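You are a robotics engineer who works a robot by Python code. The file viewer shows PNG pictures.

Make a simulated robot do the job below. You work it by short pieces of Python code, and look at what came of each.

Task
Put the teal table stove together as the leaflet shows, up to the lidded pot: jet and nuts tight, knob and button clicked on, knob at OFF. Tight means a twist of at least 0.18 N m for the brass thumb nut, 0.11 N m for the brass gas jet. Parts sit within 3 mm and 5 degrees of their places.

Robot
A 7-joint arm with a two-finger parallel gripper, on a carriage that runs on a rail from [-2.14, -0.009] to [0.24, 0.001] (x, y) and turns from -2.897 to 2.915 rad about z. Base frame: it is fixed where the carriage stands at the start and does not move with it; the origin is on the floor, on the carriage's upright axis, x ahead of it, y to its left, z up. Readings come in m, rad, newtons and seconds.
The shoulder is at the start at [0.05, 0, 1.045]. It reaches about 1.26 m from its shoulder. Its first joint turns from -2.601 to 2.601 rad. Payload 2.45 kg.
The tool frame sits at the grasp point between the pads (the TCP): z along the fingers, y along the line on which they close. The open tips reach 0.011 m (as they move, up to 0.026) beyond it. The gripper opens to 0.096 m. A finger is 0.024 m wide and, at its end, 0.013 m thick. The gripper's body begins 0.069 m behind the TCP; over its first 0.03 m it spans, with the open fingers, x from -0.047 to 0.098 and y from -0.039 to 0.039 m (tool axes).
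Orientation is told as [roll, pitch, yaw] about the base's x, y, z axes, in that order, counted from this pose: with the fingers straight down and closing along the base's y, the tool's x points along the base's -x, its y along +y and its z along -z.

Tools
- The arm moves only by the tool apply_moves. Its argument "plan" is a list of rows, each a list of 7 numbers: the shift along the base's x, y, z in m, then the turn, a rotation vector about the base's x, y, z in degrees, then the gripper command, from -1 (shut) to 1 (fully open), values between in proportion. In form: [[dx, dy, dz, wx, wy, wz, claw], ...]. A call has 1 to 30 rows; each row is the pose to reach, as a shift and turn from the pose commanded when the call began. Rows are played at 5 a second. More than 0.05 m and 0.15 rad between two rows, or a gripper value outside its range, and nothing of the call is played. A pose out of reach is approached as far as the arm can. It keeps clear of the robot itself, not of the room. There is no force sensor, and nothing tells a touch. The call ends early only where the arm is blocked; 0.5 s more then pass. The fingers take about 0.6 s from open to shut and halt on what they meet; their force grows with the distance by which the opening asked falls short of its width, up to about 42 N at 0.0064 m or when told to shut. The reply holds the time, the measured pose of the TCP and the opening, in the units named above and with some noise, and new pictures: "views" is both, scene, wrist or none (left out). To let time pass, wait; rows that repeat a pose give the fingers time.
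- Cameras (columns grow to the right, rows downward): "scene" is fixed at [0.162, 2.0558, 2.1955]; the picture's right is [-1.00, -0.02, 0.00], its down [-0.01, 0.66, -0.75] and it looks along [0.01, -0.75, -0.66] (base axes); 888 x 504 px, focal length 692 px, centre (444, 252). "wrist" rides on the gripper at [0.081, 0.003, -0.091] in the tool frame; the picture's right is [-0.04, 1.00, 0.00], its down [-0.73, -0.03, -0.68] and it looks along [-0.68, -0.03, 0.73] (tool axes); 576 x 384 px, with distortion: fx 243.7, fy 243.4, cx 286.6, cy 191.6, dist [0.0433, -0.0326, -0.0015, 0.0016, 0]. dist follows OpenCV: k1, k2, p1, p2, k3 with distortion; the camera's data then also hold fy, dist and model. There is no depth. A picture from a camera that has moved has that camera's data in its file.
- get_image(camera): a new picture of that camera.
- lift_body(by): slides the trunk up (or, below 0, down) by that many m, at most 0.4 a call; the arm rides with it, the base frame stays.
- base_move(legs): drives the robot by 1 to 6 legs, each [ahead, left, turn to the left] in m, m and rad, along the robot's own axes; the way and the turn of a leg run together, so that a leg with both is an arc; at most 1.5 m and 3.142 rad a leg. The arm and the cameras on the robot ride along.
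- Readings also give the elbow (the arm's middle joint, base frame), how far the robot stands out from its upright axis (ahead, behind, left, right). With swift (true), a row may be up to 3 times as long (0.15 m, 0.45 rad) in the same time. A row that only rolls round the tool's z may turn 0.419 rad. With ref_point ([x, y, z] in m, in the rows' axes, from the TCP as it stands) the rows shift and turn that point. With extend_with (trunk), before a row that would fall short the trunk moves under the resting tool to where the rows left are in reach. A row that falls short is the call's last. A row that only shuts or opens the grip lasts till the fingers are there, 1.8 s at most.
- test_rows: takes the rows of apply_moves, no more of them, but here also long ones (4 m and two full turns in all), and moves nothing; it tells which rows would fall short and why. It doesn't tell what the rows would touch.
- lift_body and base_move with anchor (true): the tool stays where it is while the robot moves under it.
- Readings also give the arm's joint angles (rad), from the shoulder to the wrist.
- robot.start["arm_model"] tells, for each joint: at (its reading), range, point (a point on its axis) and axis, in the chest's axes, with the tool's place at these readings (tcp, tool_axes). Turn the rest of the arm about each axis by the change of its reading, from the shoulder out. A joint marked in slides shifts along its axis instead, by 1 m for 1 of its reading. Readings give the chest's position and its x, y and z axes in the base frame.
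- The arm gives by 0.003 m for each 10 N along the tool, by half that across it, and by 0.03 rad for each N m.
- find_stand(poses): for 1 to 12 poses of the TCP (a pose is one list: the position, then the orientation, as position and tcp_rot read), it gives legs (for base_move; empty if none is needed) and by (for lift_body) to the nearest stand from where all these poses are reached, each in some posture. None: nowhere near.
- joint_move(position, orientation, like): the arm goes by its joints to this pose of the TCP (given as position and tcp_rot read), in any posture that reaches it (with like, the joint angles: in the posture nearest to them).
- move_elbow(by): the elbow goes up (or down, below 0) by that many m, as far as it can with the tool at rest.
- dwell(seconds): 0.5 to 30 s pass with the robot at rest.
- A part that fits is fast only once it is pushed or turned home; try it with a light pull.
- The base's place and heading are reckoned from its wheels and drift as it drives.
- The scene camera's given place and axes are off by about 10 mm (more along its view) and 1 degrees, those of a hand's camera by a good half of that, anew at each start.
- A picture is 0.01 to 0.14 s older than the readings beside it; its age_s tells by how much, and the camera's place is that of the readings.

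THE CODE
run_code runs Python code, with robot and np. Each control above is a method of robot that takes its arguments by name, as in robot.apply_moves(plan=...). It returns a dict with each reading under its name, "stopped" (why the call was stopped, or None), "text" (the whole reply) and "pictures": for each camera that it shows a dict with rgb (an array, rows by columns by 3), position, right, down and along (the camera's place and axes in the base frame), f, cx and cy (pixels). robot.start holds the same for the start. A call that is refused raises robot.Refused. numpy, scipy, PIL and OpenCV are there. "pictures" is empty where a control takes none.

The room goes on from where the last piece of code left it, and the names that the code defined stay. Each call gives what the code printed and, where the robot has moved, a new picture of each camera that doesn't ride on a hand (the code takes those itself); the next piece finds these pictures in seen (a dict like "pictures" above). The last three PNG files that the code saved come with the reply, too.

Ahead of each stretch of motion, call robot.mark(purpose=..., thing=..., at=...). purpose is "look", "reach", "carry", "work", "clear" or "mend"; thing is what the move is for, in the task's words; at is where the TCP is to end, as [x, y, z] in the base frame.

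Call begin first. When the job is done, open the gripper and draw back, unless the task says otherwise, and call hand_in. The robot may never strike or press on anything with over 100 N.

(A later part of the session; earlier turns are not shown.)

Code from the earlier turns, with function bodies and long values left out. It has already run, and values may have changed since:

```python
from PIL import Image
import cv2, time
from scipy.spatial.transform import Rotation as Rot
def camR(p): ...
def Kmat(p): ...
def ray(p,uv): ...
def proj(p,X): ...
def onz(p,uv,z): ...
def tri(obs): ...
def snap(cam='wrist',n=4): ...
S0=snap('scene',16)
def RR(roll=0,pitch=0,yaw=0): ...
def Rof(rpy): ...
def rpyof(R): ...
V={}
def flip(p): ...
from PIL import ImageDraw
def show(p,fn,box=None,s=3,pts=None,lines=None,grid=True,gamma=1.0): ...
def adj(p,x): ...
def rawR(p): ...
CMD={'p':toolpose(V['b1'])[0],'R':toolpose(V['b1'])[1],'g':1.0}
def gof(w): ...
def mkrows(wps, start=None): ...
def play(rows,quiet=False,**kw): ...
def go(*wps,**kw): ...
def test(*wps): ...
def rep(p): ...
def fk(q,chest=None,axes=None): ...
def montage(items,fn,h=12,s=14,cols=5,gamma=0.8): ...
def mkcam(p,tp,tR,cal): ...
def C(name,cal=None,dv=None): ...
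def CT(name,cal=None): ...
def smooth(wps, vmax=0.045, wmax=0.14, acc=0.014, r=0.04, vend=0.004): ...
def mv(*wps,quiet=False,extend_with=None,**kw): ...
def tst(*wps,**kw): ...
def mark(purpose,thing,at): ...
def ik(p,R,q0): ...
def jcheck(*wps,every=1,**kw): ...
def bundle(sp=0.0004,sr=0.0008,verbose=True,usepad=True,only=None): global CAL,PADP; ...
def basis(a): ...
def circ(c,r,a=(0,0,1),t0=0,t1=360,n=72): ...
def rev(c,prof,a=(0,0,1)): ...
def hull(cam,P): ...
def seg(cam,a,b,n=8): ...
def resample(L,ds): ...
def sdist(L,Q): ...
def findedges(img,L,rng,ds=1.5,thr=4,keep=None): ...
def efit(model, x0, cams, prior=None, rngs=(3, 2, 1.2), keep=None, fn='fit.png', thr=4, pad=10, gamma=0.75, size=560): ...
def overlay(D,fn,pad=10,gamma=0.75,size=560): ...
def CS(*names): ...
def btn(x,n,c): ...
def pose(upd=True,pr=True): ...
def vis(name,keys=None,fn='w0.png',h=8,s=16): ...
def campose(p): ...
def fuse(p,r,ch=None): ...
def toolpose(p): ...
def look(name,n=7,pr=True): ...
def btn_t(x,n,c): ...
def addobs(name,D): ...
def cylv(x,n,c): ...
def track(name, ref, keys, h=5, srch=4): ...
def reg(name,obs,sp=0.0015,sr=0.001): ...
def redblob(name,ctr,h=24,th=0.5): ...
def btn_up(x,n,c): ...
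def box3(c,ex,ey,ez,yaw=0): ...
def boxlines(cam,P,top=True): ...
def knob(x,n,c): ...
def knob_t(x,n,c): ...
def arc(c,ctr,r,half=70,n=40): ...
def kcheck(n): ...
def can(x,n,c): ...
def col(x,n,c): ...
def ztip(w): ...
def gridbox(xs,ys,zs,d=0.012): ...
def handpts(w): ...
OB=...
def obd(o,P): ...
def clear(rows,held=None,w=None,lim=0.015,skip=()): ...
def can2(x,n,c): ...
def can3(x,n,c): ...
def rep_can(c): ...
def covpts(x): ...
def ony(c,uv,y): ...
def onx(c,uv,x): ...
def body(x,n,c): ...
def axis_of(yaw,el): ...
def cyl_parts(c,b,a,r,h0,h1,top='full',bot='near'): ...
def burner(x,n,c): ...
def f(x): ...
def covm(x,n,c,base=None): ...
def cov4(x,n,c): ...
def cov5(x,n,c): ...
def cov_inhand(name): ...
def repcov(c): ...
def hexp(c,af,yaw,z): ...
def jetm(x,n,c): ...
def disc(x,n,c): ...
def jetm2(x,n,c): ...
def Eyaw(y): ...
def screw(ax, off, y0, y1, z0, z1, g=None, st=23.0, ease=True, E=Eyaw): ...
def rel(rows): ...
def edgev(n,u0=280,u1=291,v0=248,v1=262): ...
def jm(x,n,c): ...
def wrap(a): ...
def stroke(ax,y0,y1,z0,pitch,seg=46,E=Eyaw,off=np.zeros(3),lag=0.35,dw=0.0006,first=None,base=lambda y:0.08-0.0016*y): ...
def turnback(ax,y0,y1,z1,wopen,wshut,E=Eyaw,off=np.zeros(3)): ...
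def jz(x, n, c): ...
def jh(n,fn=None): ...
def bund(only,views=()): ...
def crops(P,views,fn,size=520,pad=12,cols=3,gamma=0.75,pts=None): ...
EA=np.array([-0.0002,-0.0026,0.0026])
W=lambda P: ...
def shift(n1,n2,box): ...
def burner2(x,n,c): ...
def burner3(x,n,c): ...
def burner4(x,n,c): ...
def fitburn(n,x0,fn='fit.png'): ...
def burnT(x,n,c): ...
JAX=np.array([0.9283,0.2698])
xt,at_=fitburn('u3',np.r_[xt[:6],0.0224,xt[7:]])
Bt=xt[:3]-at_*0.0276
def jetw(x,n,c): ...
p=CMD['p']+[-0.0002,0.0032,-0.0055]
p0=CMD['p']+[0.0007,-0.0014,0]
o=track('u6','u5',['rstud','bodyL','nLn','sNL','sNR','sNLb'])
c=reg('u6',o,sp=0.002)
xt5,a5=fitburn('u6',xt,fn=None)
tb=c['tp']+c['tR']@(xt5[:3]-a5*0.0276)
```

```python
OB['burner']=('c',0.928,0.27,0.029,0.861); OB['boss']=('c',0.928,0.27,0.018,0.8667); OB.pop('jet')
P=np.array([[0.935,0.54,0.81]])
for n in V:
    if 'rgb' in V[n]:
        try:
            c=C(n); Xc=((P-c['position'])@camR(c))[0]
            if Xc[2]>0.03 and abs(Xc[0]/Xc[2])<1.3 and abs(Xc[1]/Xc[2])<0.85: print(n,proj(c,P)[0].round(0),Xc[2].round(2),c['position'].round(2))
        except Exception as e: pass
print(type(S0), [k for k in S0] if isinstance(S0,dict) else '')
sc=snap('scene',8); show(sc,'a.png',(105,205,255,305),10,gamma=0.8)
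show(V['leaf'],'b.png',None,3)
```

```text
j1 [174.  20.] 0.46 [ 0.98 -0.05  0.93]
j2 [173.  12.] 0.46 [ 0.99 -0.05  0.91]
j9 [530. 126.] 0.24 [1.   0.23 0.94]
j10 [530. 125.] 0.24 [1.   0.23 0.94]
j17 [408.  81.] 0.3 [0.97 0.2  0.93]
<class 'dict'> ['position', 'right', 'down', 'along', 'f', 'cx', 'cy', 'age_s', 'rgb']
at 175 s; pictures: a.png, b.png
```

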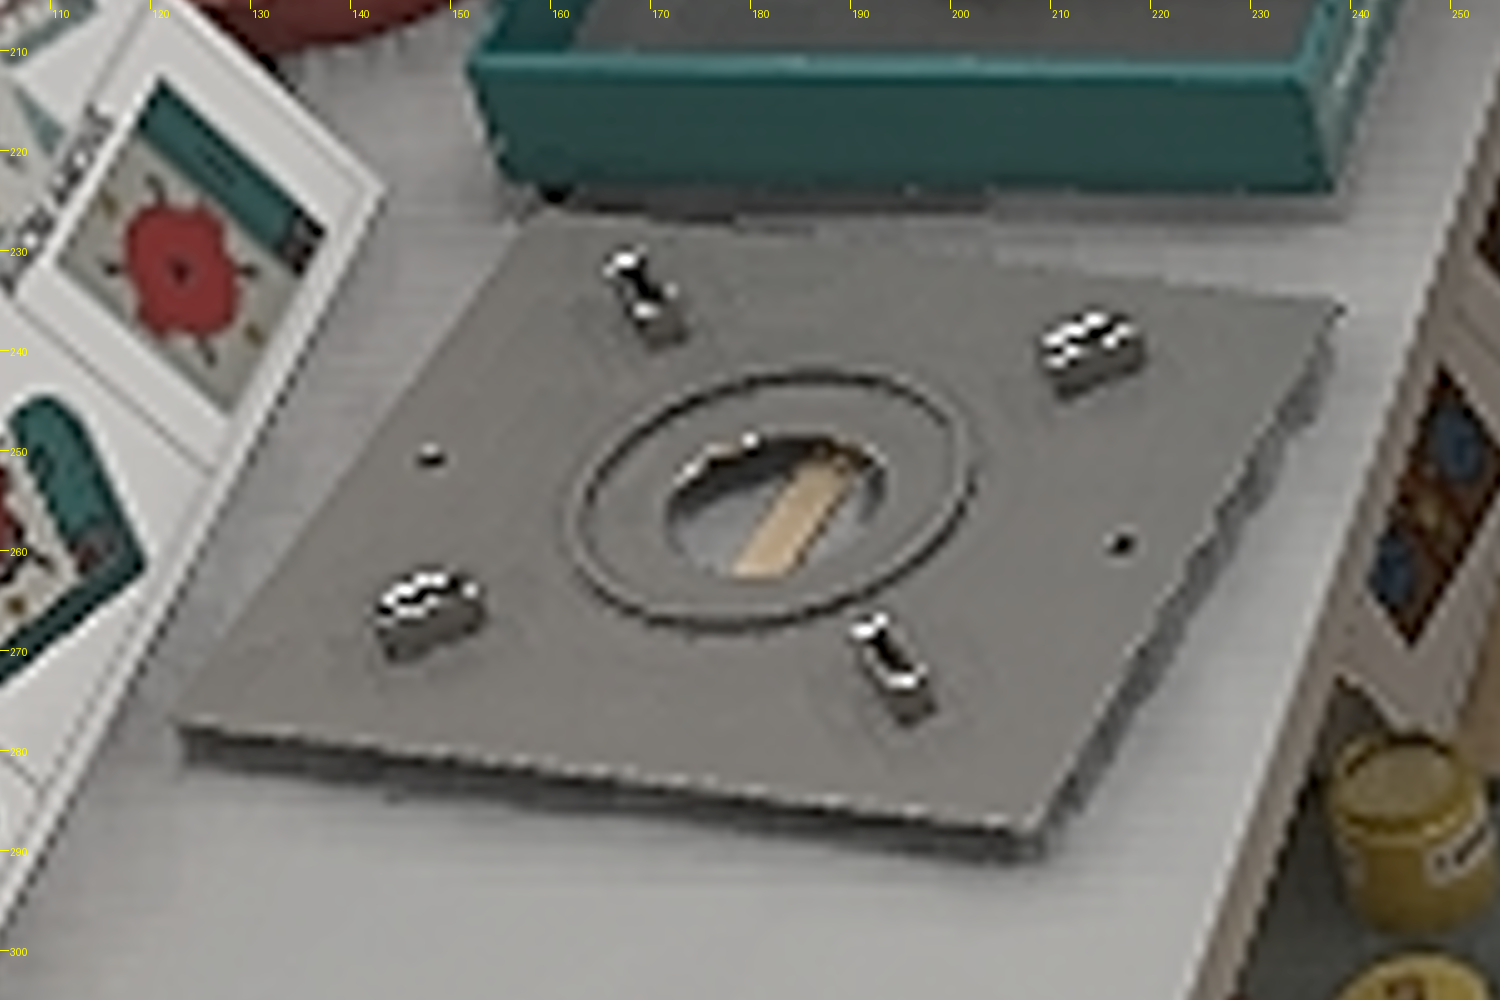

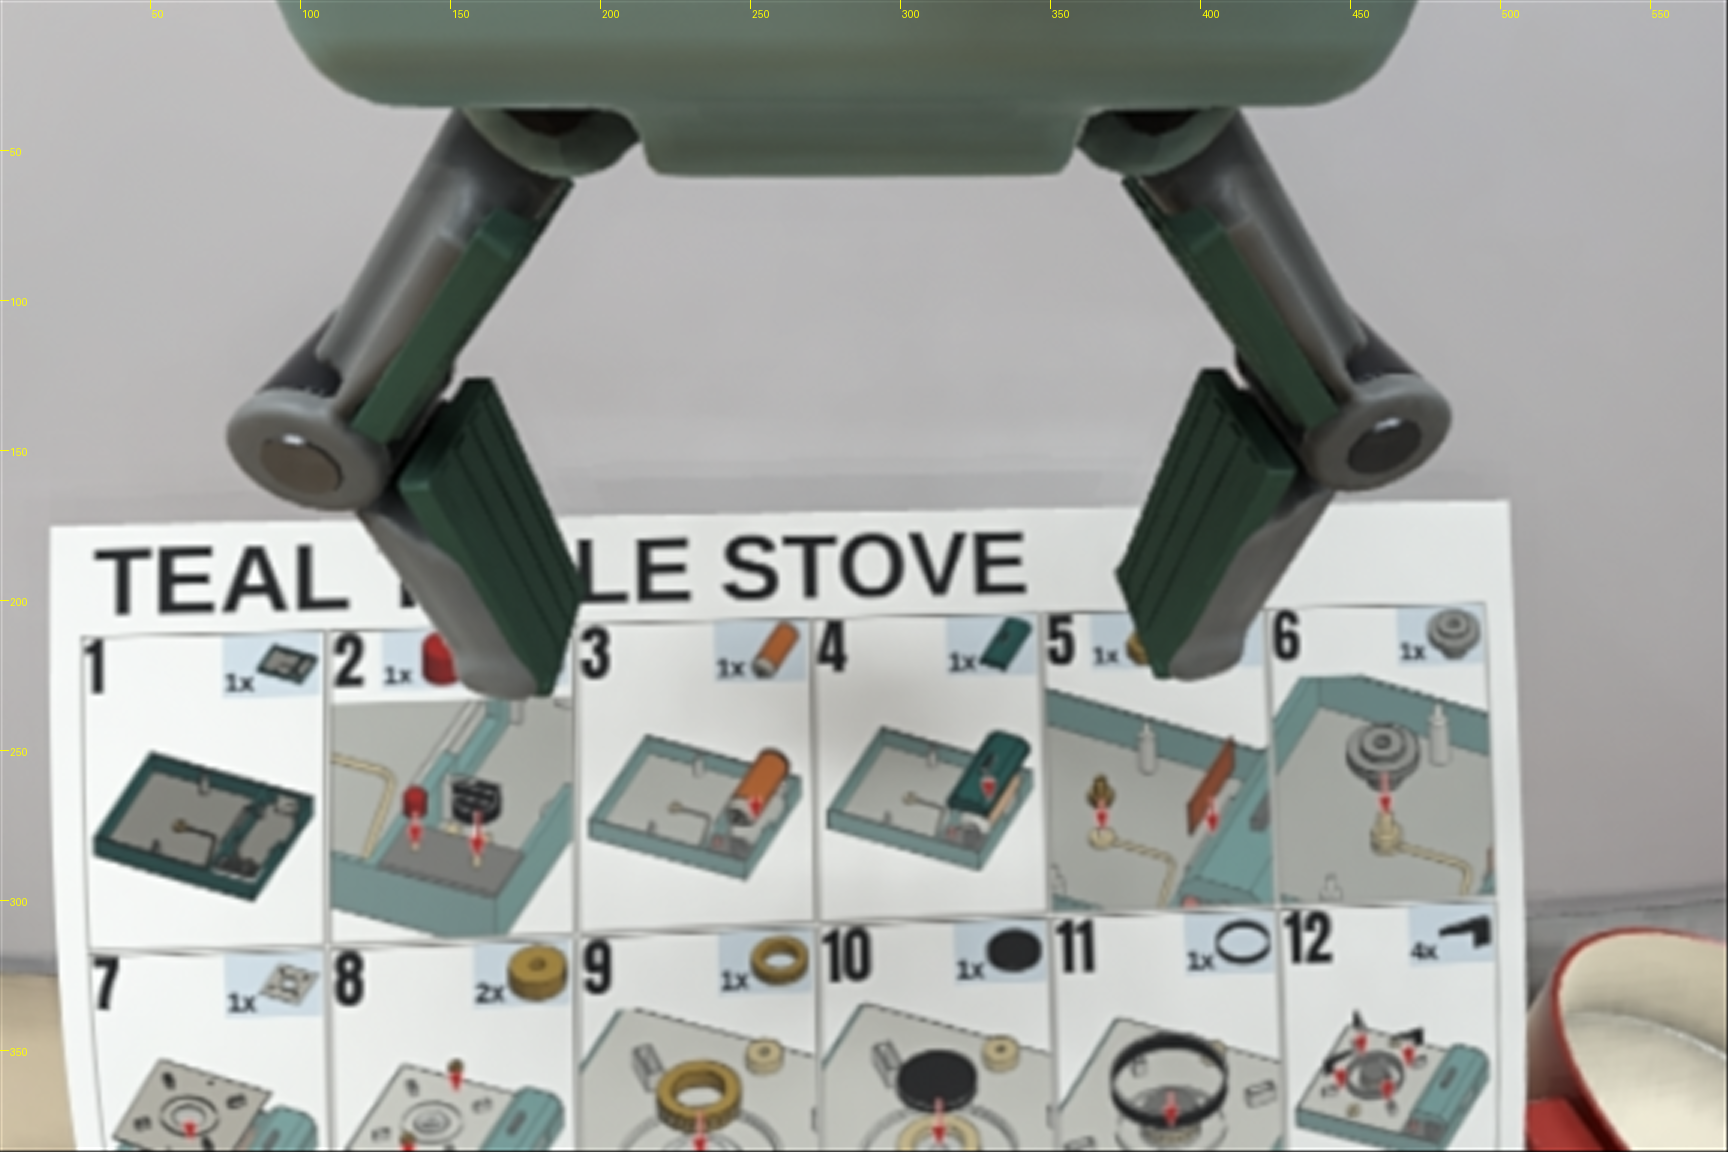

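```python
show(V['j17'],'a.png',(300,30,576,200),6,gamma=0.8)
show(V['j10'],'b.png',(376,50,576,250),6,gamma=0.8)
a=show(V['u3'],None,(0,170,130,300),6,gamma=0.8); b=show(V['j1'],None,(90,0,260,60),6,gamma=0.8)
I=Image.new('RGB',(a.width+b.width,780)); I.paste(a,(0,0)); I.paste(b,(a.width,0)); I.save('c.png')
```

```text
at 175 s; pictures: a.png, b.png, c.png
```

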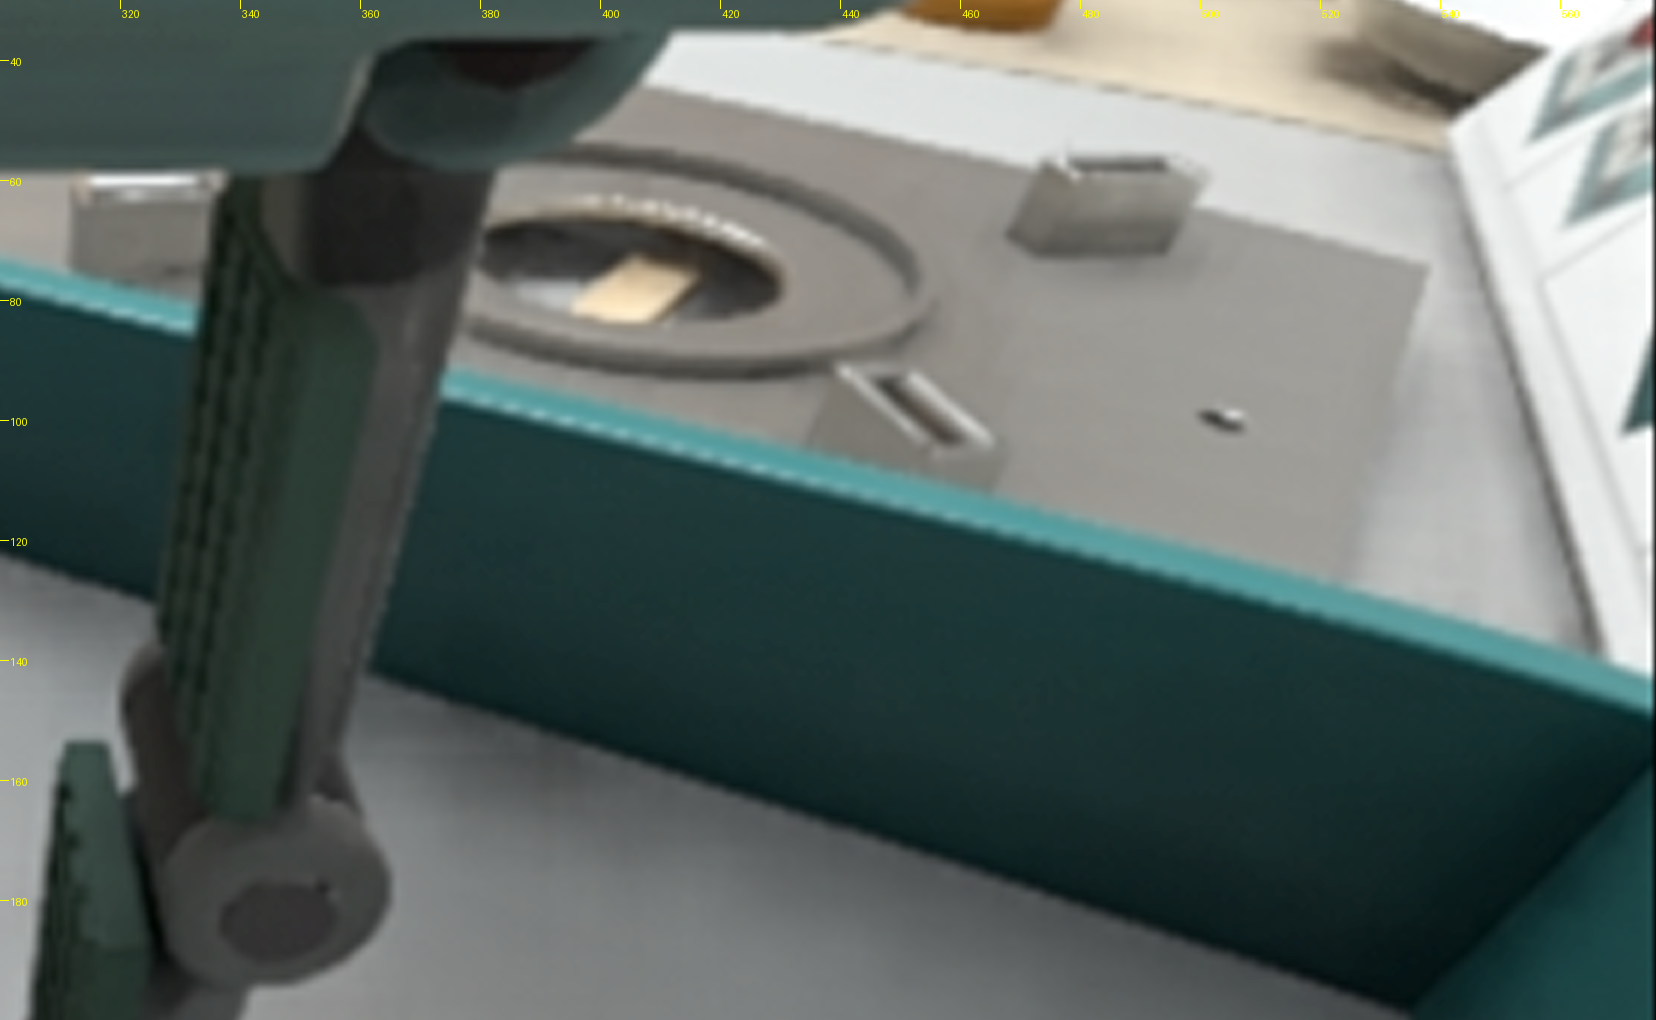

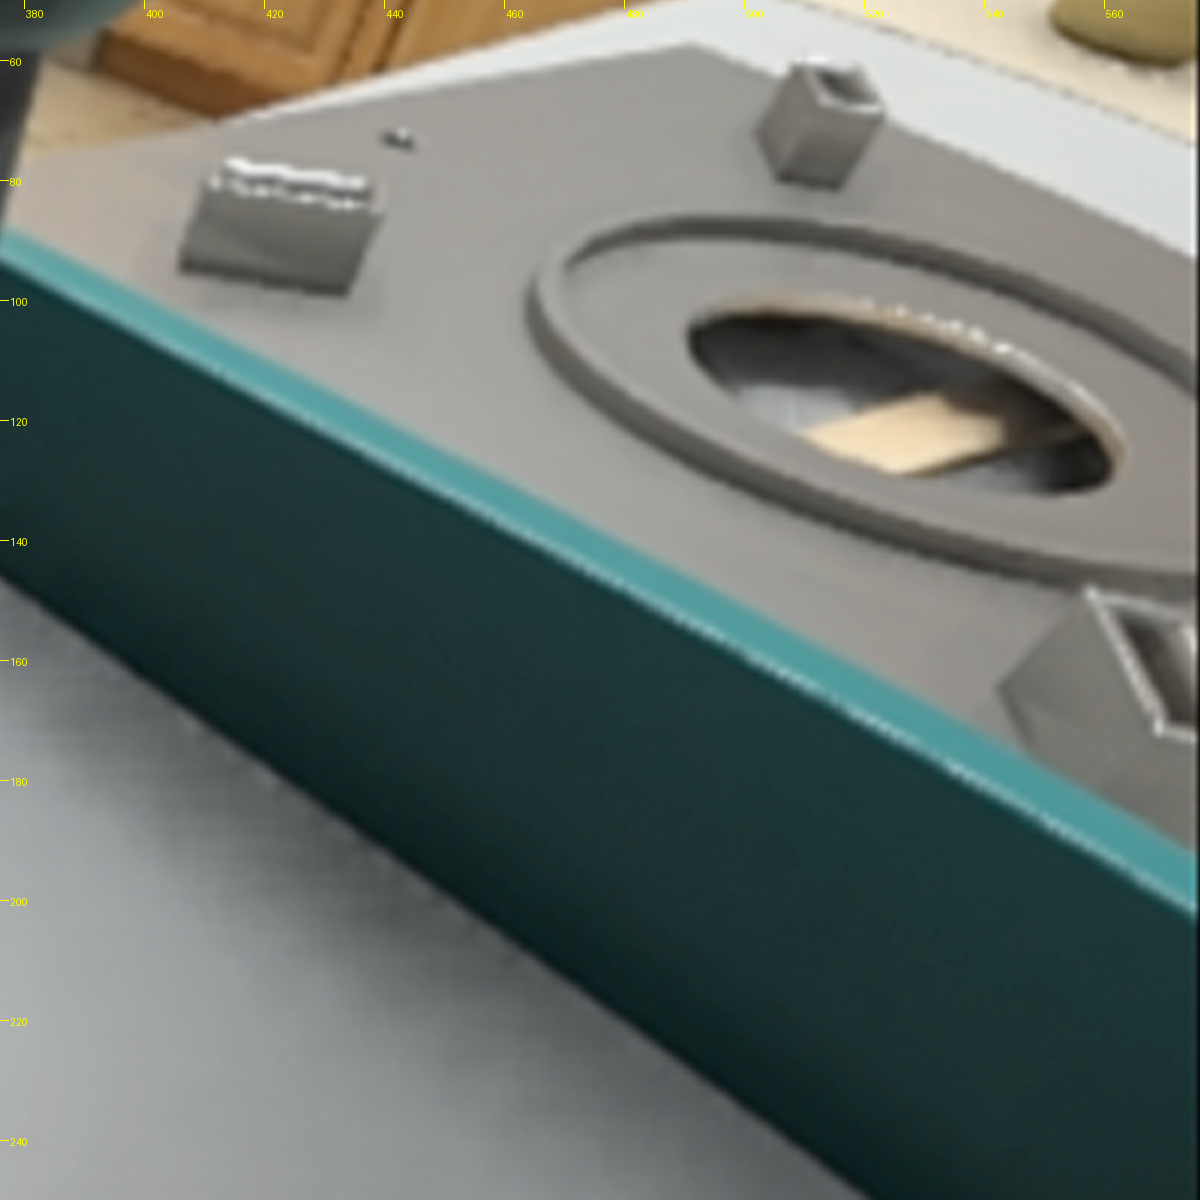

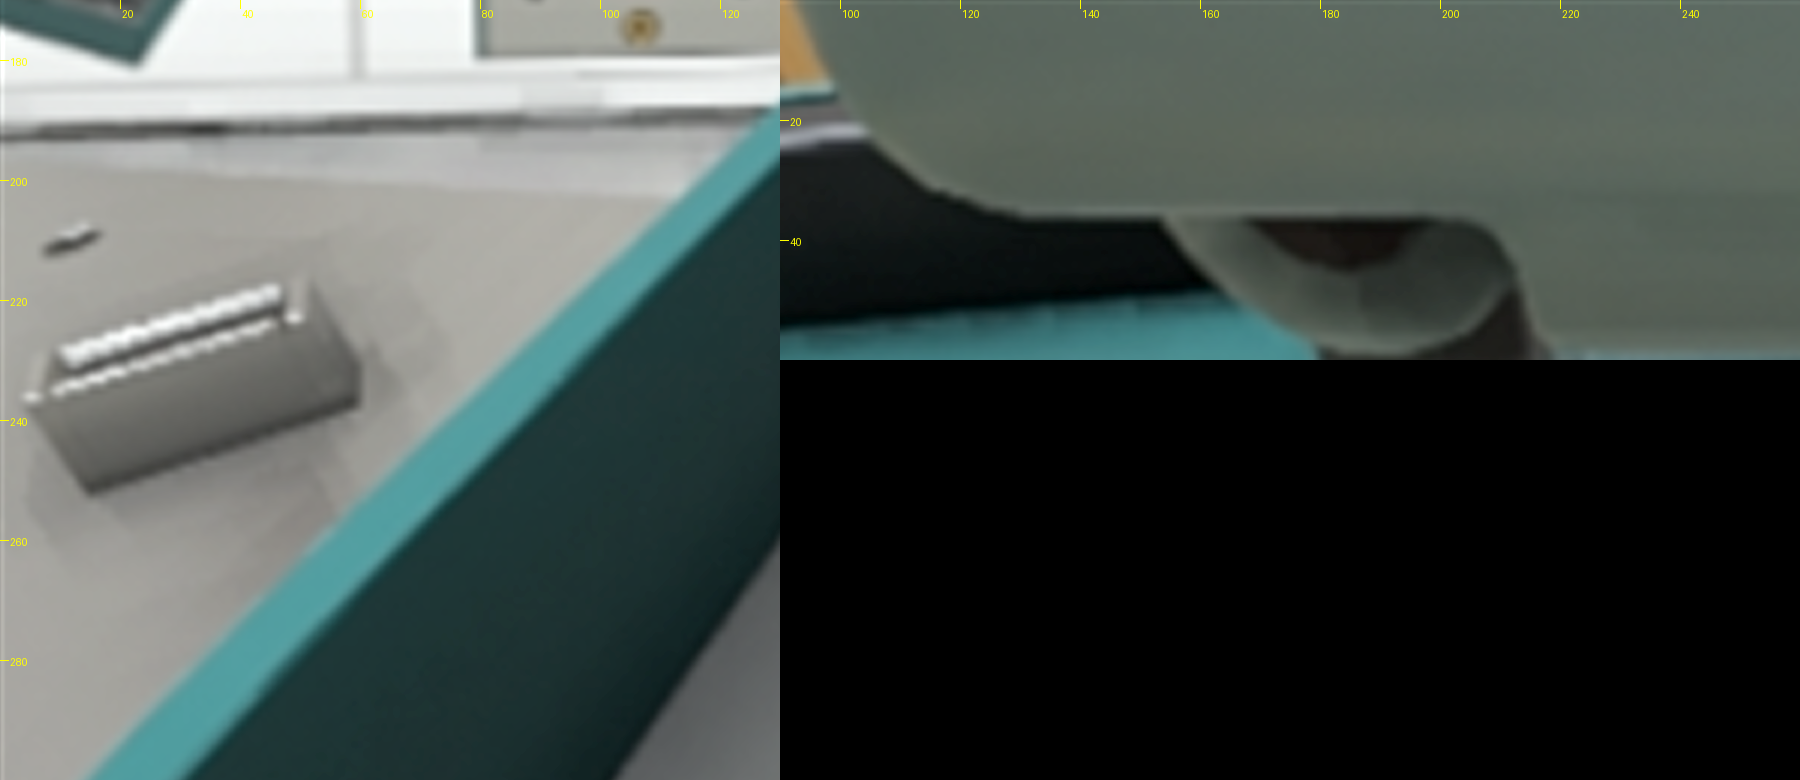

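```python
print('rear hole',tri([(C('j17'),(503.7,99.8)),(C('u3'),(12.3,209.8))]))
print('front hole',onz(C('j10'),(442.3,73.0),0.82))
print('socket RR base',tri([(C('j10'),(542.0,164.5)),(C('u3'),(15.0,252.5))]))
print('socket RR top',tri([(C('j10'),(556.8,148.0)),(C('u3'),(3.5,236.5)),(C('j17'),(439.0,90.5))]))
for z in (0.815,0.82,0.825):
    print(z,'FL',onz(C('j10'),(491,57),z),'RL',onz(C('j17'),(538,74),z),'FR',onz(C('j3'),(482,139),z),'fh',onz(C('j10'),(442.3,73.0),z),'rh',onz(C('j17'),(503.7,99.8),z),onz(C('u3'),(12.3,209.8),z))
    print('   scene',[onz(sc,uv,z).round(3)[:2].tolist() for uv in [(207.7,287.5),(122.3,277.3),(238.8,235.2),(158,226),(217,259.3),(148,250.7)]])
print(onz(sc,(151.7,211.3),0.8535),onz(sc,(236.3,212.3),0.8535))
```

```text
rear hole (array([1.0337, 0.5321, 0.8147]), [np.float64(0.00035250568133658153), np.float64(0.00035250568133653914)])
front hole [0.8247 0.5497 0.82  ]
socket RR base (array([0.9716, 0.4741, 0.8152]), [np.float64(5.169057467091232e-05), np.float64(5.1690574671051076e-05)])
socket RR top (array([0.9717, 0.4744, 0.8312]), [np.float64(0.0003764478967670977), np.float64(0.00011191230283647243), np.float64(0.00047642552799654806)])
0.815 FL [0.8138 0.679  0.815 ] RL [1.0734 0.6445 0.815 ] FR [0.7811 0.4506 0.815 ] fh [0.8173 0.5633 0.815 ] rh [1.0338 0.5323 0.815 ] [1.0327 0.5308 0.815 ]
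   scene [[0.858, 0.654], [1.117, 0.616], [0.825, 0.422], [1.09, 0.381], [0.863, 0.534], [1.081, 0.499]]
0.82 FL [0.8213 0.6607 0.82  ] RL [1.0691 0.626  0.82  ] FR [0.7888 0.444  0.82  ] fh [0.8247 0.5497 0.82  ] rh [1.0312 0.5185 0.82  ] [1.0249 0.5211 0.82  ]
   scene [[0.855, 0.659], [1.113, 0.621], [0.822, 0.428], [1.086, 0.387], [0.86, 0.54], [1.078, 0.505]]
0.825 FL [0.8288 0.6424 0.825 ] RL [1.0648 0.6075 0.825 ] FR [0.7965 0.4374 0.825 ] fh [0.832  0.5361 0.825 ] rh [1.0285 0.5047 0.825 ] [1.0172 0.5115 0.825 ]
   scene [[0.853, 0.664], [1.11, 0.627], [0.82, 0.434], [1.083, 0.393], [0.858, 0.545], [1.075, 0.51]]
[1.1073 0.3557 0.8535] [0.8405 0.3565 0.8535]
at 175 s; pictures: none, as the robot has not moved
```

```python
zt=0.8152
a=onz(C('j10'),(405.7,95),zt); b=onz(C('j10'),(433.7,99.2),zt); print(a,b,np.linalg.norm(a-b),np.degrees(np.arctan2(*(b-a)[1::-1])))
print(onz(C('j17'),(311.3,74),zt))
print('RR',onz(C('u3'),(15.0,252.5),zt),onz(C('u3'),(60.0,237.3),zt),onz(C('u3'),(60.0,230.7),zt))
print('FL',[onz(C('j10'),uv,zt) for uv in [(502,72),(505.5,80),(516,81.5)]])
print('RL',[onz(C('j17'),uv,zt) for uv in [(467.5,69),(472,72.5),(494.3,72.5)]])
def rz(t): return Rot.from_euler('z',t).as_matrix()
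def platem(x,n,c):
    cx,cy,z,yaw,rh,ri,ro,hr=x; o=np.array([cx,cy,z])
    return [proj(c,circ(o+[0,0,hr],ri)),proj(c,circ(o+[0,0,hr],ro)),arc(c,o,ro,70),arc(c,o,rh,70)]
x=[0.9254,0.5477,zt,0,0.033,0.055,0.059,0.004]
I=Image.new('RGB',(1700,900))
I.paste(show(V['j10'],None,(440,60,576,180),6,lines=platem(x,'j10',C('j10'))),(0,0)); I.paste(show(V['j17'],None,(350,30,490,130),6,lines=platem(x,'j17',C('j17'))),(830,0)); I.save('a.png')
```

```text
[0.8369 0.4746 0.8152] [0.8588 0.4924 0.8152] 0.028274133834547573 39.05360962223156
[0.8308 0.4841 0.8152]
RR [0.9716 0.4741 0.8152] [0.9887 0.4512 0.8152] [0.9976 0.4576 0.8152]
FL [array([0.8532, 0.6351, 0.8152]), array([0.8694, 0.6129, 0.8152]), array([0.8781, 0.6206, 0.8152])]
RL [array([0.9929, 0.6053, 0.8152]), array([0.9988, 0.5956, 0.8152]), array([1.0231, 0.6122, 0.8152])]
at 175 s; pictures: a.png
```

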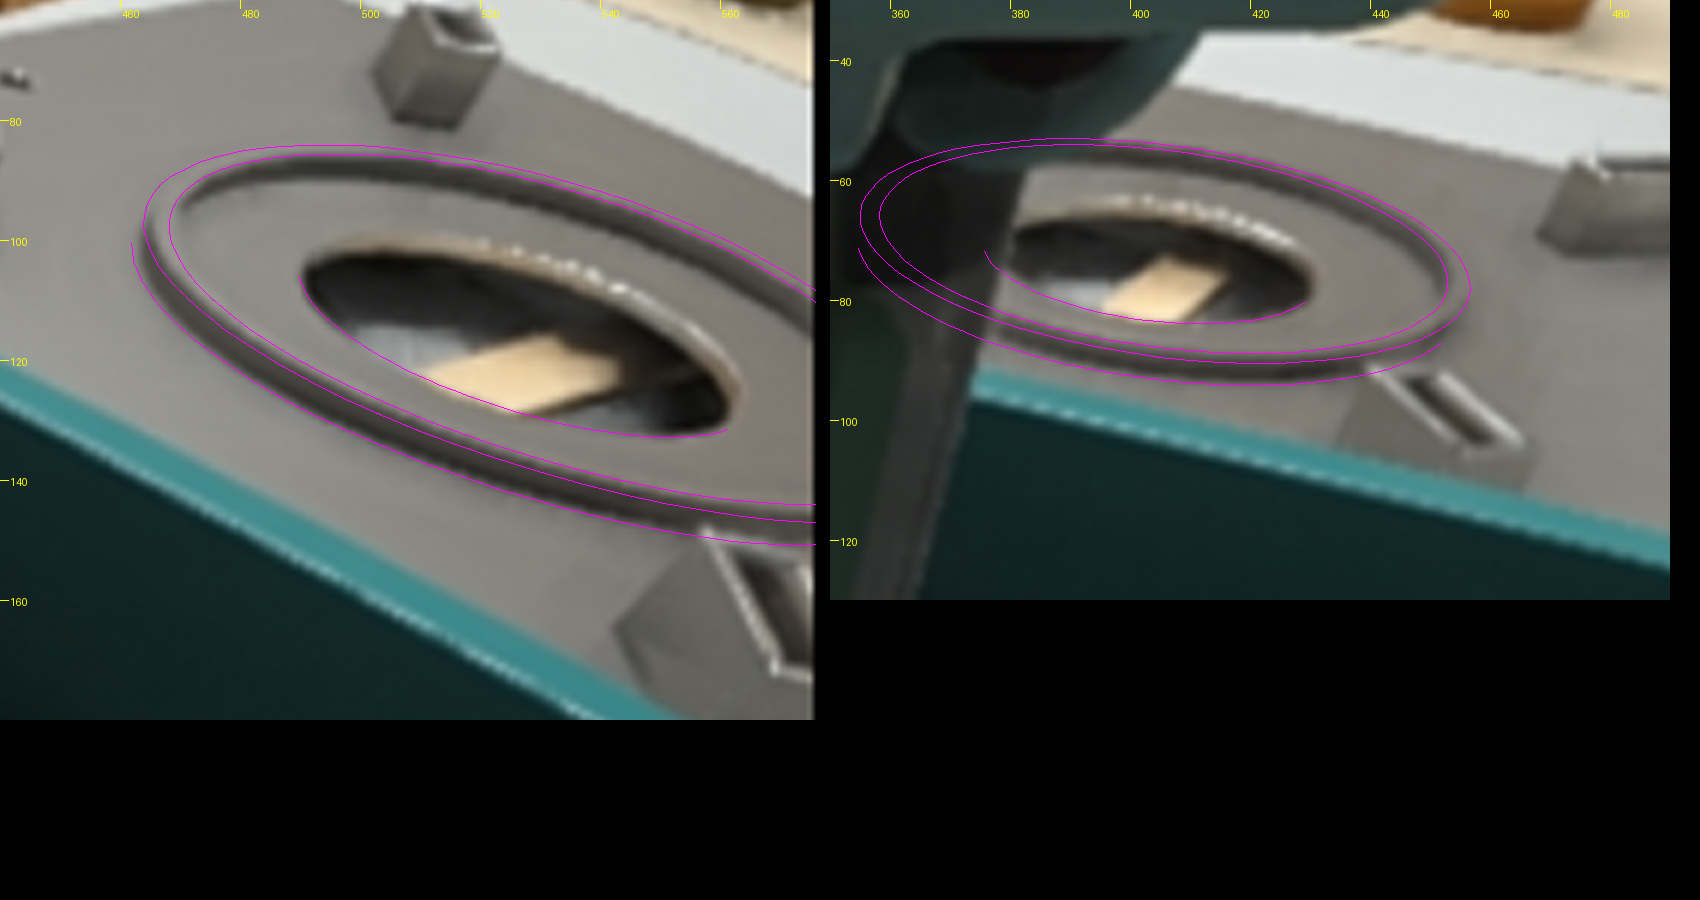

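```python
SK=np.array([0.8446,0.4879,0.8152]); OB['plate']=('b',0.78,1.075,0.42,0.68,0.8155); OB['sock']=('c',SK[0],SK[1],0.015,0.8312)
OB.pop('stove'); OB['wallL']=('b',0.7985,1.0585,0.385,0.390,0.8535); OB['wallF']=('b',0.7985,0.8035,0.06,0.39,0.8535); OB['wallR']=('b',1.0535,1.0585,0.06,0.39,0.8535); OB['bay']=('b',0.7985,1.0585,0.06,0.157,0.8535); OB.pop('can')
mark('clear','burner',CMD['p']+[-0.01,0,0.06])
p=CMD['p']+[0,0,0.003]
go(dict(p=p),dict(g=gof(0.068)))
Rs=RR(0,0,-53.2); pgs=SK+[0,0,0.0272]-EA
wps=[dict(p=p+[-0.010,0,0.062],r=0.03),dict(p=[0.86,0.455,0.925],R=RR(0,-2,-45),g=gof(0.05),r=0.04),dict(p=pgs+[0,0,0.024],R=Rs,g=gof(0.046))]
rows=smooth(wps); clear(rows,lim=0.02); jcheck(*wps)
mark('reach','top plate',pgs)
play(rows)
look('p1'); show(V['p1'],'a.png',None,2)
print(vis('p1',keys=['sNL','rstud','fstud','bodyL','bodyNL','nLn','shn','shf','lidk']))
```

```text
t 175.3 cmd [0.9262 0.2734 0.8595] [  0.  -16.2  -0. ] read [0.9263, 0.2694, 0.8627] [ -0.11 -15.87   0.06] w 0.0681 q [-0.407, 1.388, 0.113, 0.113, -0.124, -1.134, 0.447]
clearance mm (row of 12): {'burner': (4.2, 0), 'boss': (15.1, 0), 'sock': (13.3, 11)}
12 rows; min [-0.68  1.41  0.11  0.11 -0.13 -1.48  0.45] max [-0.41  1.5   0.16  0.16  0.   -1.16  1.61] end [-0.68  1.42  0.16  0.16  0.   -1.42  1.61] OK max step [0.04 0.05 0.01 0.01 0.03 0.06 0.16]
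t 178.5 cmd [0.8448 0.4905 0.8638] [  0.    0.  -53.2] read [0.8454, 0.4862, 0.8677] [  0.06  -0.4  -53.11] w 0.046 q [-0.679, 1.428, 0.159, 0.159, -0.003, -1.426, 1.611]
p1 pose [0.8461 0.4873 0.8672] [  0.05  -0.26 -53.24] err mm [ 1.3 -3.2  3.4] deg [-0.18 -0.19 -0.04] spread [2.1 0.2 0.5]
{'fstud': array([440.5011,  66.3532]), 'rstud': array([260.4473,  30.3773]), 'lidk': array([271.1011,  12.7579]), 'bodyL': array([176.9334,  68.9391]), 'bodyNL': array([424.6229, 152.4065]), 'nLn': array([373.9903,  40.4067]), 'sNL': array([373.1714,  66.9896]), 'shn': array([377.1765,  44.1016]), 'shf': array([314.3575,  32.3796])}
at 179 s; pictures: scene, a.png, w0.png
```

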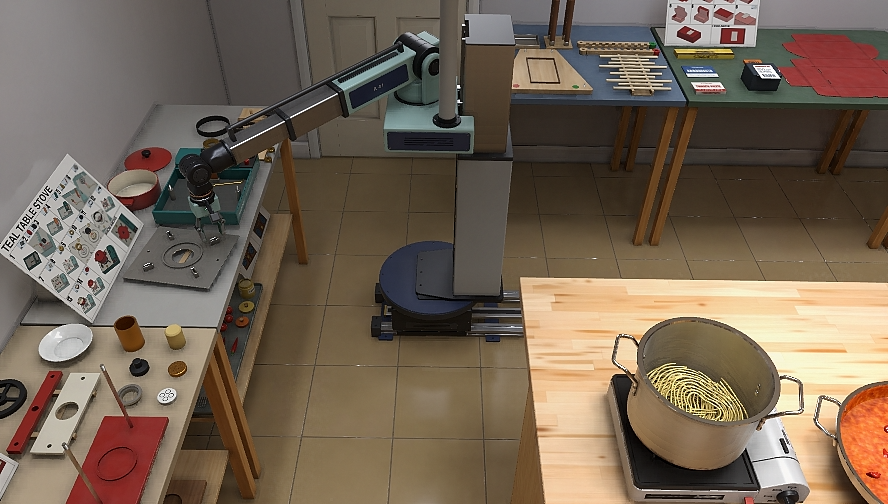

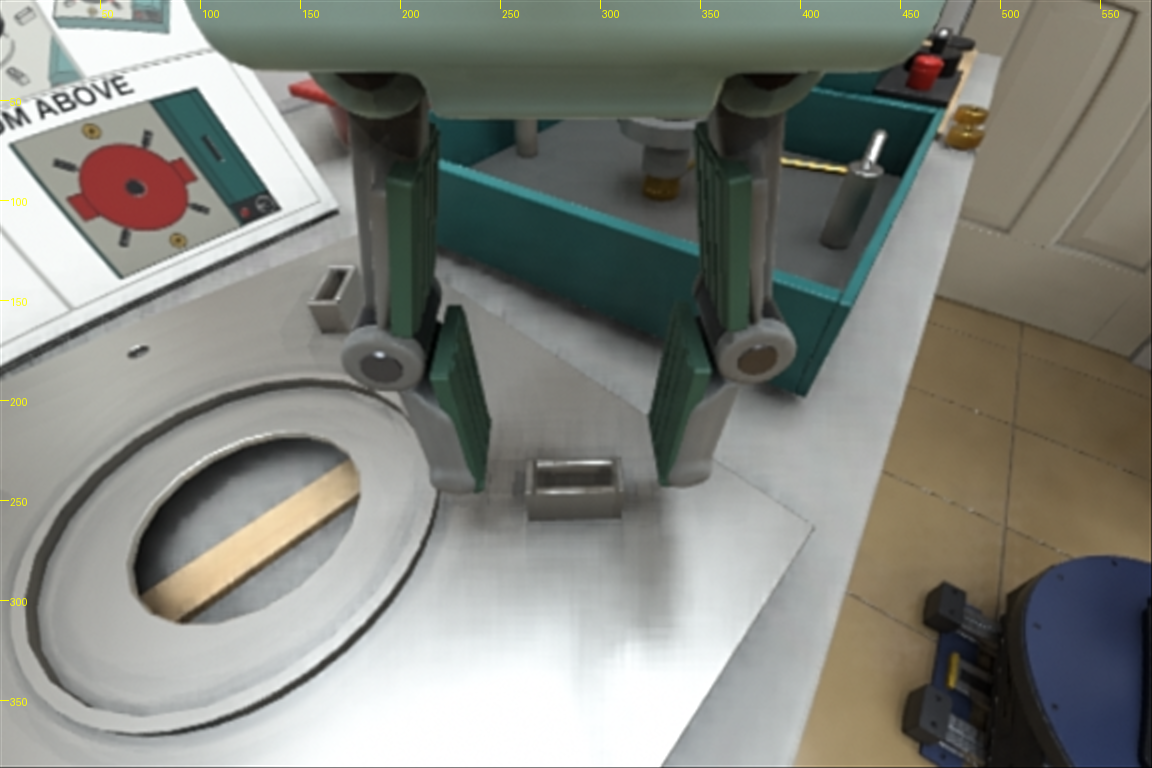

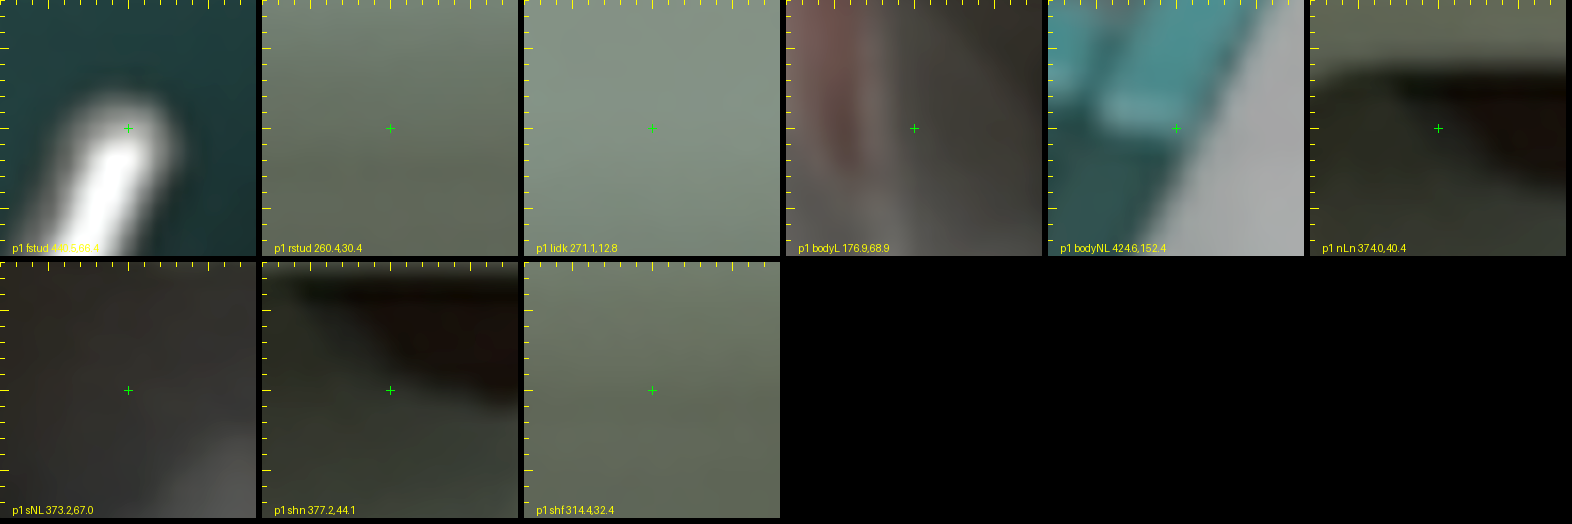

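```python
c=reg('p1',{'fstud':(440.5,66.0),'bodyNL':(425.0,153.3)})
a=show(V['p1'],None,(250,215,325,272),10,gamma=1.2); b=show(V['p1'],None,(50,120,200,190),6,gamma=1.0)
I=Image.new('RGB',(a.width+b.width,570)); I.paste(a,(0,0)); I.paste(b,(a.width,0)); I.save('a.png')
PD=dict(a=0.130,b=0.115,rh=0.033,ri=0.0555,ro=0.0595,hr=0.004,s0=0.0862,s1=0.1147,sw=0.0056,sh=0.016,dh=0.1083)
def plate_lines(o,Rm,c,D,parts):
    T=lambda P: np.atleast_2d(P)@Rm.T+o; n=Rm[:,2]; L=[]
    cl=Rm.T@(c['position']-o); t0=np.degrees(np.arctan2(cl[1],cl[0]))
    ci=lambda r,z,a0,a1,ce=(0,0): proj(c,T(np.c_[ce[0]+r*np.cos(np.radians(np.linspace(a0,a1,40))),ce[1]+r*np.sin(np.radians(np.linspace(a0,a1,40))),np.full(40,z)]))
    if 'ring' in parts: L+=[ci(D['ro'],D['hr'],t0-45,t0+45),ci(D['ro'],0,t0-45,t0+45),ci(D['ri'],D['hr'],t0+110,t0+250),ci(D['ri'],0,t0+110,t0+250)]
    if 'hole' in parts: L+=[ci(D['rh'],0,t0-60,t0+60)]
    for k,(p,q) in {'right':((-1,-1),(1,-1)),'front':((-1,-1),(-1,0.1)),'rear':((1,-1),(1,0.5)),'left':((-1,1),(1,1))}.items():
        if k in parts: L.append(seg(c,T([p[0]*D['a'],p[1]*D['b'],0])[0],T([q[0]*D['a'],q[1]*D['b'],0])[0],20))
    return L
def platem(x,n,c):
    D=dict(PD,a=x[4],b=x[5],rh=x[6],ri=x[7],ro=x[8],hr=x[9])
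    return plate_lines(np.array(x[:3]),rz(x[3]),c,D,{'p1':('ring','hole','right','front','rear'),'j10':('ring','hole','left'),'j17':('ring','hole','left','rear')}[n])
keepP={'p1':lambda u,v:(3<u<573 and 3<v<381) and not(168<u<250 and v<247) and not(322<u<400 and v<245) and not (150<u<182 and v<170) ,
 'j10':lambda u,v:u<573 and not(500<u<526 and v<83) and not(u>545 and v>146),'j17':lambda u,v:u>385 and not(434<u<470 and v>88) and v<104+(u-440)*0.25-3 and not(465<u<503 and v<74)}
xp=efit(platem,[0.9254,0.5477,0.8152,np.radians(-8.2),0.130,0.115,0.033,0.0555,0.0595,0.004],{n:C(n) for n in ('p1','j10','j17')},prior=[.01,.01,.002,.1,.005,.005,.003,.003,.003,.002],keep=keepP,size=640,thr=2.5)
print(np.degrees(xp[3]))
```

```text
reg p1 dv deg [ 0.01 -0.   -0.03] mm [ 0.38 -1.94 -0.69] tp [0.8464 0.4854 0.8665] err [ 1.64 -5.15  2.71] res {'fstud': (0.2, 0.2), 'bodyNL': (-0.1, -0.2)}
fit [ 0.9255  0.5474  0.8153 -0.1381  0.1298  0.1163  0.0326  0.0546  0.059   0.0052] sd [0.0002 0.0002 0.0001 0.0027 0.0002 0.0004 0.0003 0.0002 0.0002 0.0002] rms px 0.57 n 1236
-7.91125237496588
at 179 s; pictures: a.png, fit.png
```

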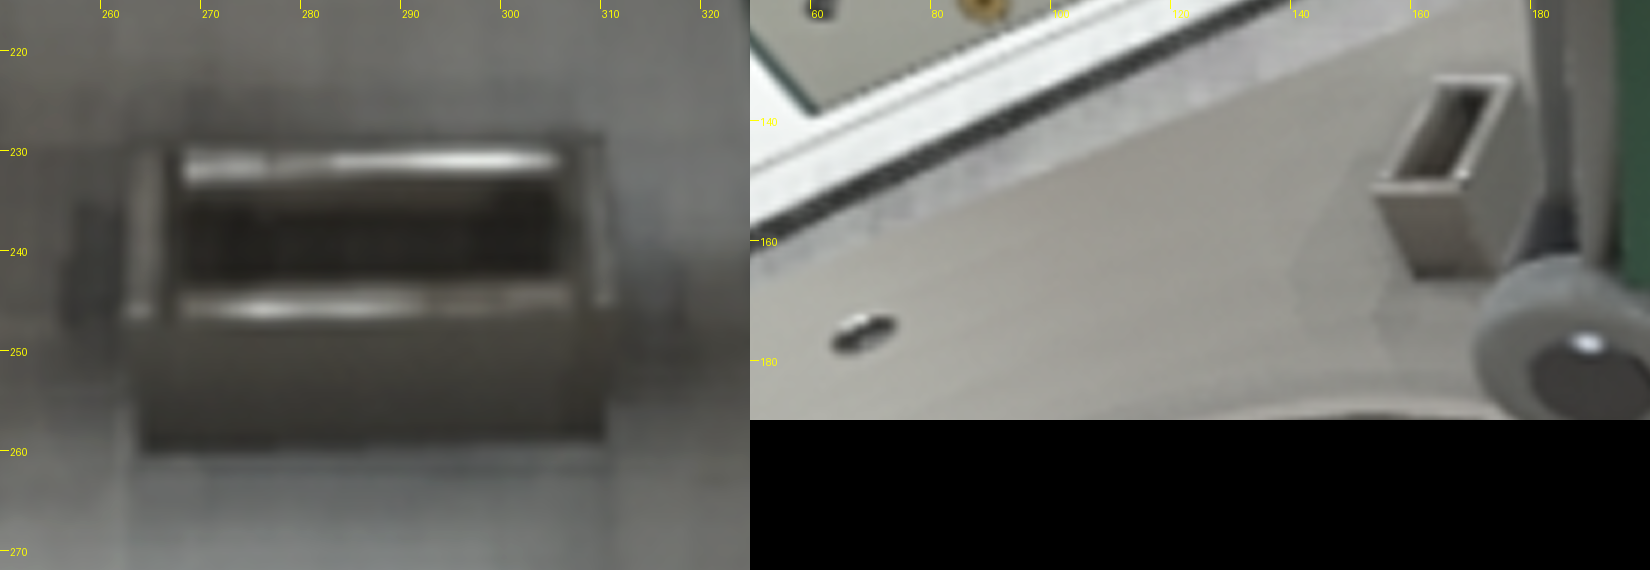

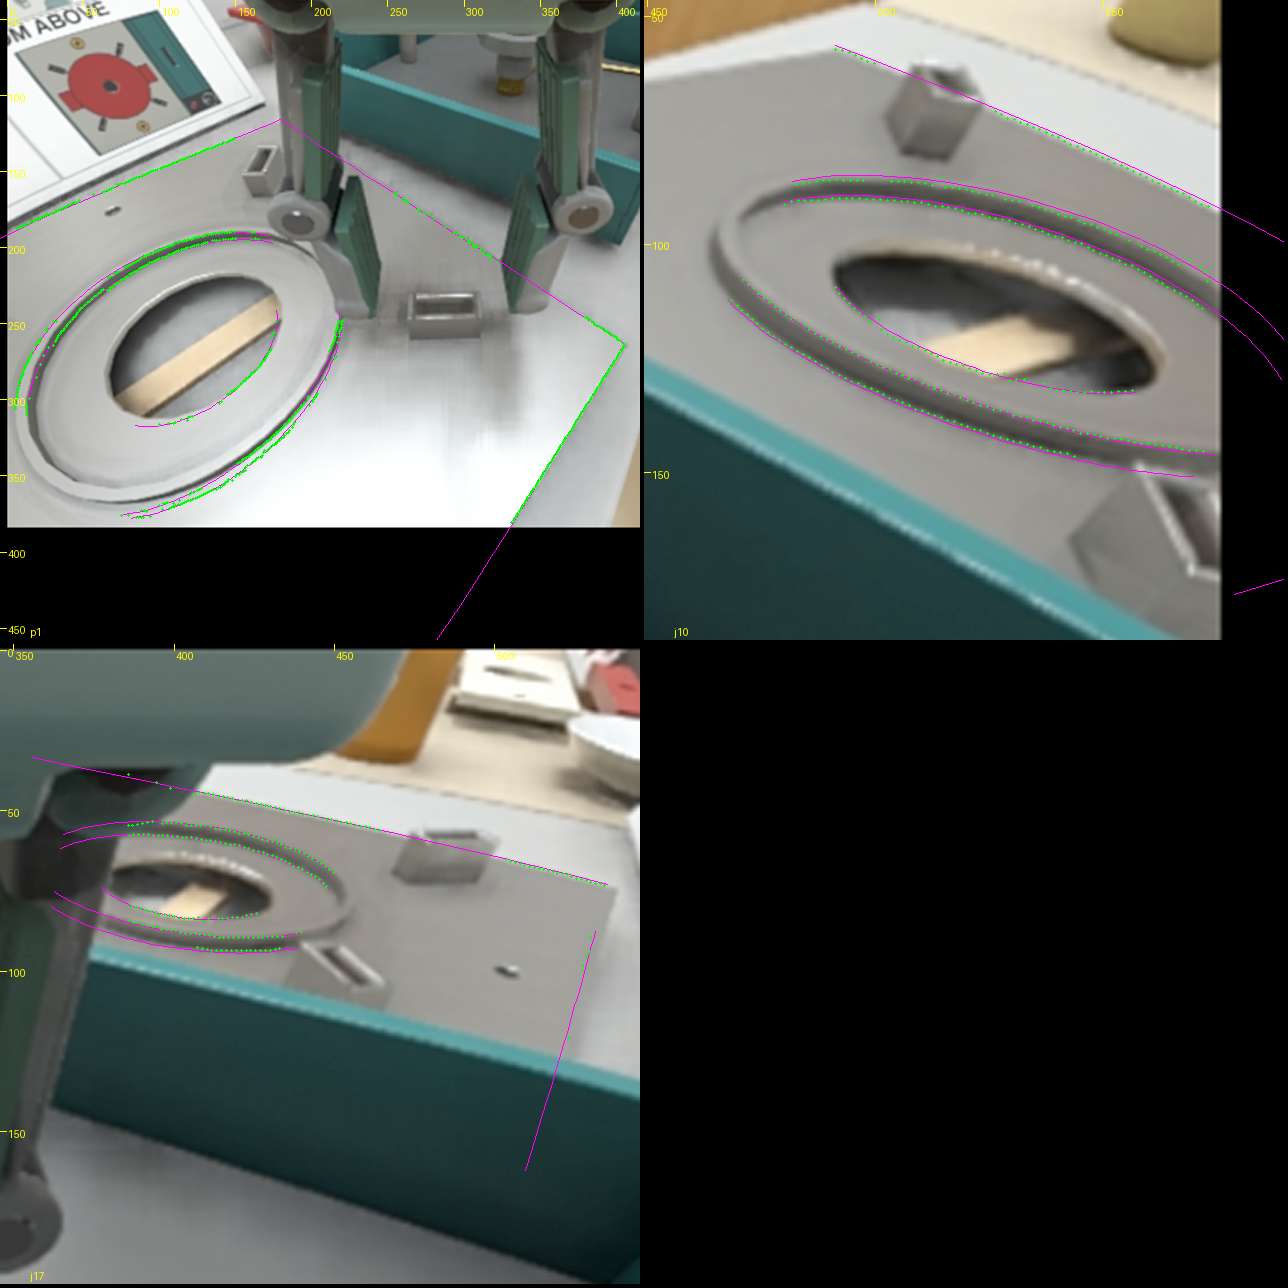

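```python
def ortho(c,o,Rm,xr,yr,res=0.0003,gamma=1.0,grid=0.01,fn=None,lines=None,pts=None):
    # picture of the plane (o,Rm): up = +x, left = +y
    xs=np.arange(xr[1],xr[0],-res); ys=np.arange(yr[1],yr[0],-res); X,Y=np.meshgrid(xs,ys,indexing='ij')
    P=np.c_[X.ravel(),Y.ravel(),np.zeros(X.size)]@Rm.T+o
    Pc=(P-c['position'])@camR(c); ok=(Pc[:,2]>0.01)&(np.abs(Pc[:,0]/Pc[:,2])<1.35)&(np.abs(Pc[:,1]/Pc[:,2])<0.95)
    uv=np.full((len(P),2),-10.); uv[ok]=proj(c,P[ok]); uv=uv.reshape(*X.shape,2).astype(np.float32)
    im=cv2.remap(c['rgb'],uv[...,0],uv[...,1],cv2.INTER_CUBIC); im=(255*(im/255.)**gamma).astype(np.uint8)
    I=Image.fromarray(im); d=ImageDraw.Draw(I); f=lambda x,y:((yr[1]-y)/res,(xr[1]-x)/res)
    for x in np.arange(np.ceil(xr[0]/grid),np.floor(xr[1]/grid)+1)*grid: d.line([(0,f(x,0)[1]),(8,f(x,0)[1])],fill=(255,0,0)); d.text((10,f(x,0)[1]-5),'%d'%round(x*1e3),fill=(255,0,0))
    for y in np.arange(np.ceil(yr[0]/grid),np.floor(yr[1]/grid)+1)*grid: d.line([(f(0,y)[0],0),(f(0,y)[0],8)],fill=(255,0,0)); d.text((f(0,y)[0]-8,10),'%d'%round(y*1e3),fill=(255,0,0))
    for L in lines or []: d.line([f(p[0],p[1]) for p in L],fill=(255,0,255))
    for p in ([] if pts is None else pts):
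        a,b=f(p[0],p[1]); d.line([(a-5,b),(a+5,b)],fill=(0,255,0)); d.line([(a,b-5),(a,b+5)],fill=(0,255,0))
    if fn: I.save(fn)
    return I
rect=lambda a,b:[(-a,-b),(a,-b),(a,b),(-a,b),(-a,-b)]
ortho(C('p1'),xp[:3],rz(xp[3]),(-0.14,0.14),(-0.13,0.09),res=0.00022,fn='a.png',lines=[rect(0.13,0.1163),circ([0,0,0],0.0326),circ([0,0,0],0.059)],pts=[(0,0),(0.1083,0)],gamma=1.3);
```

```text
at 179 s; pictures: a.png
```

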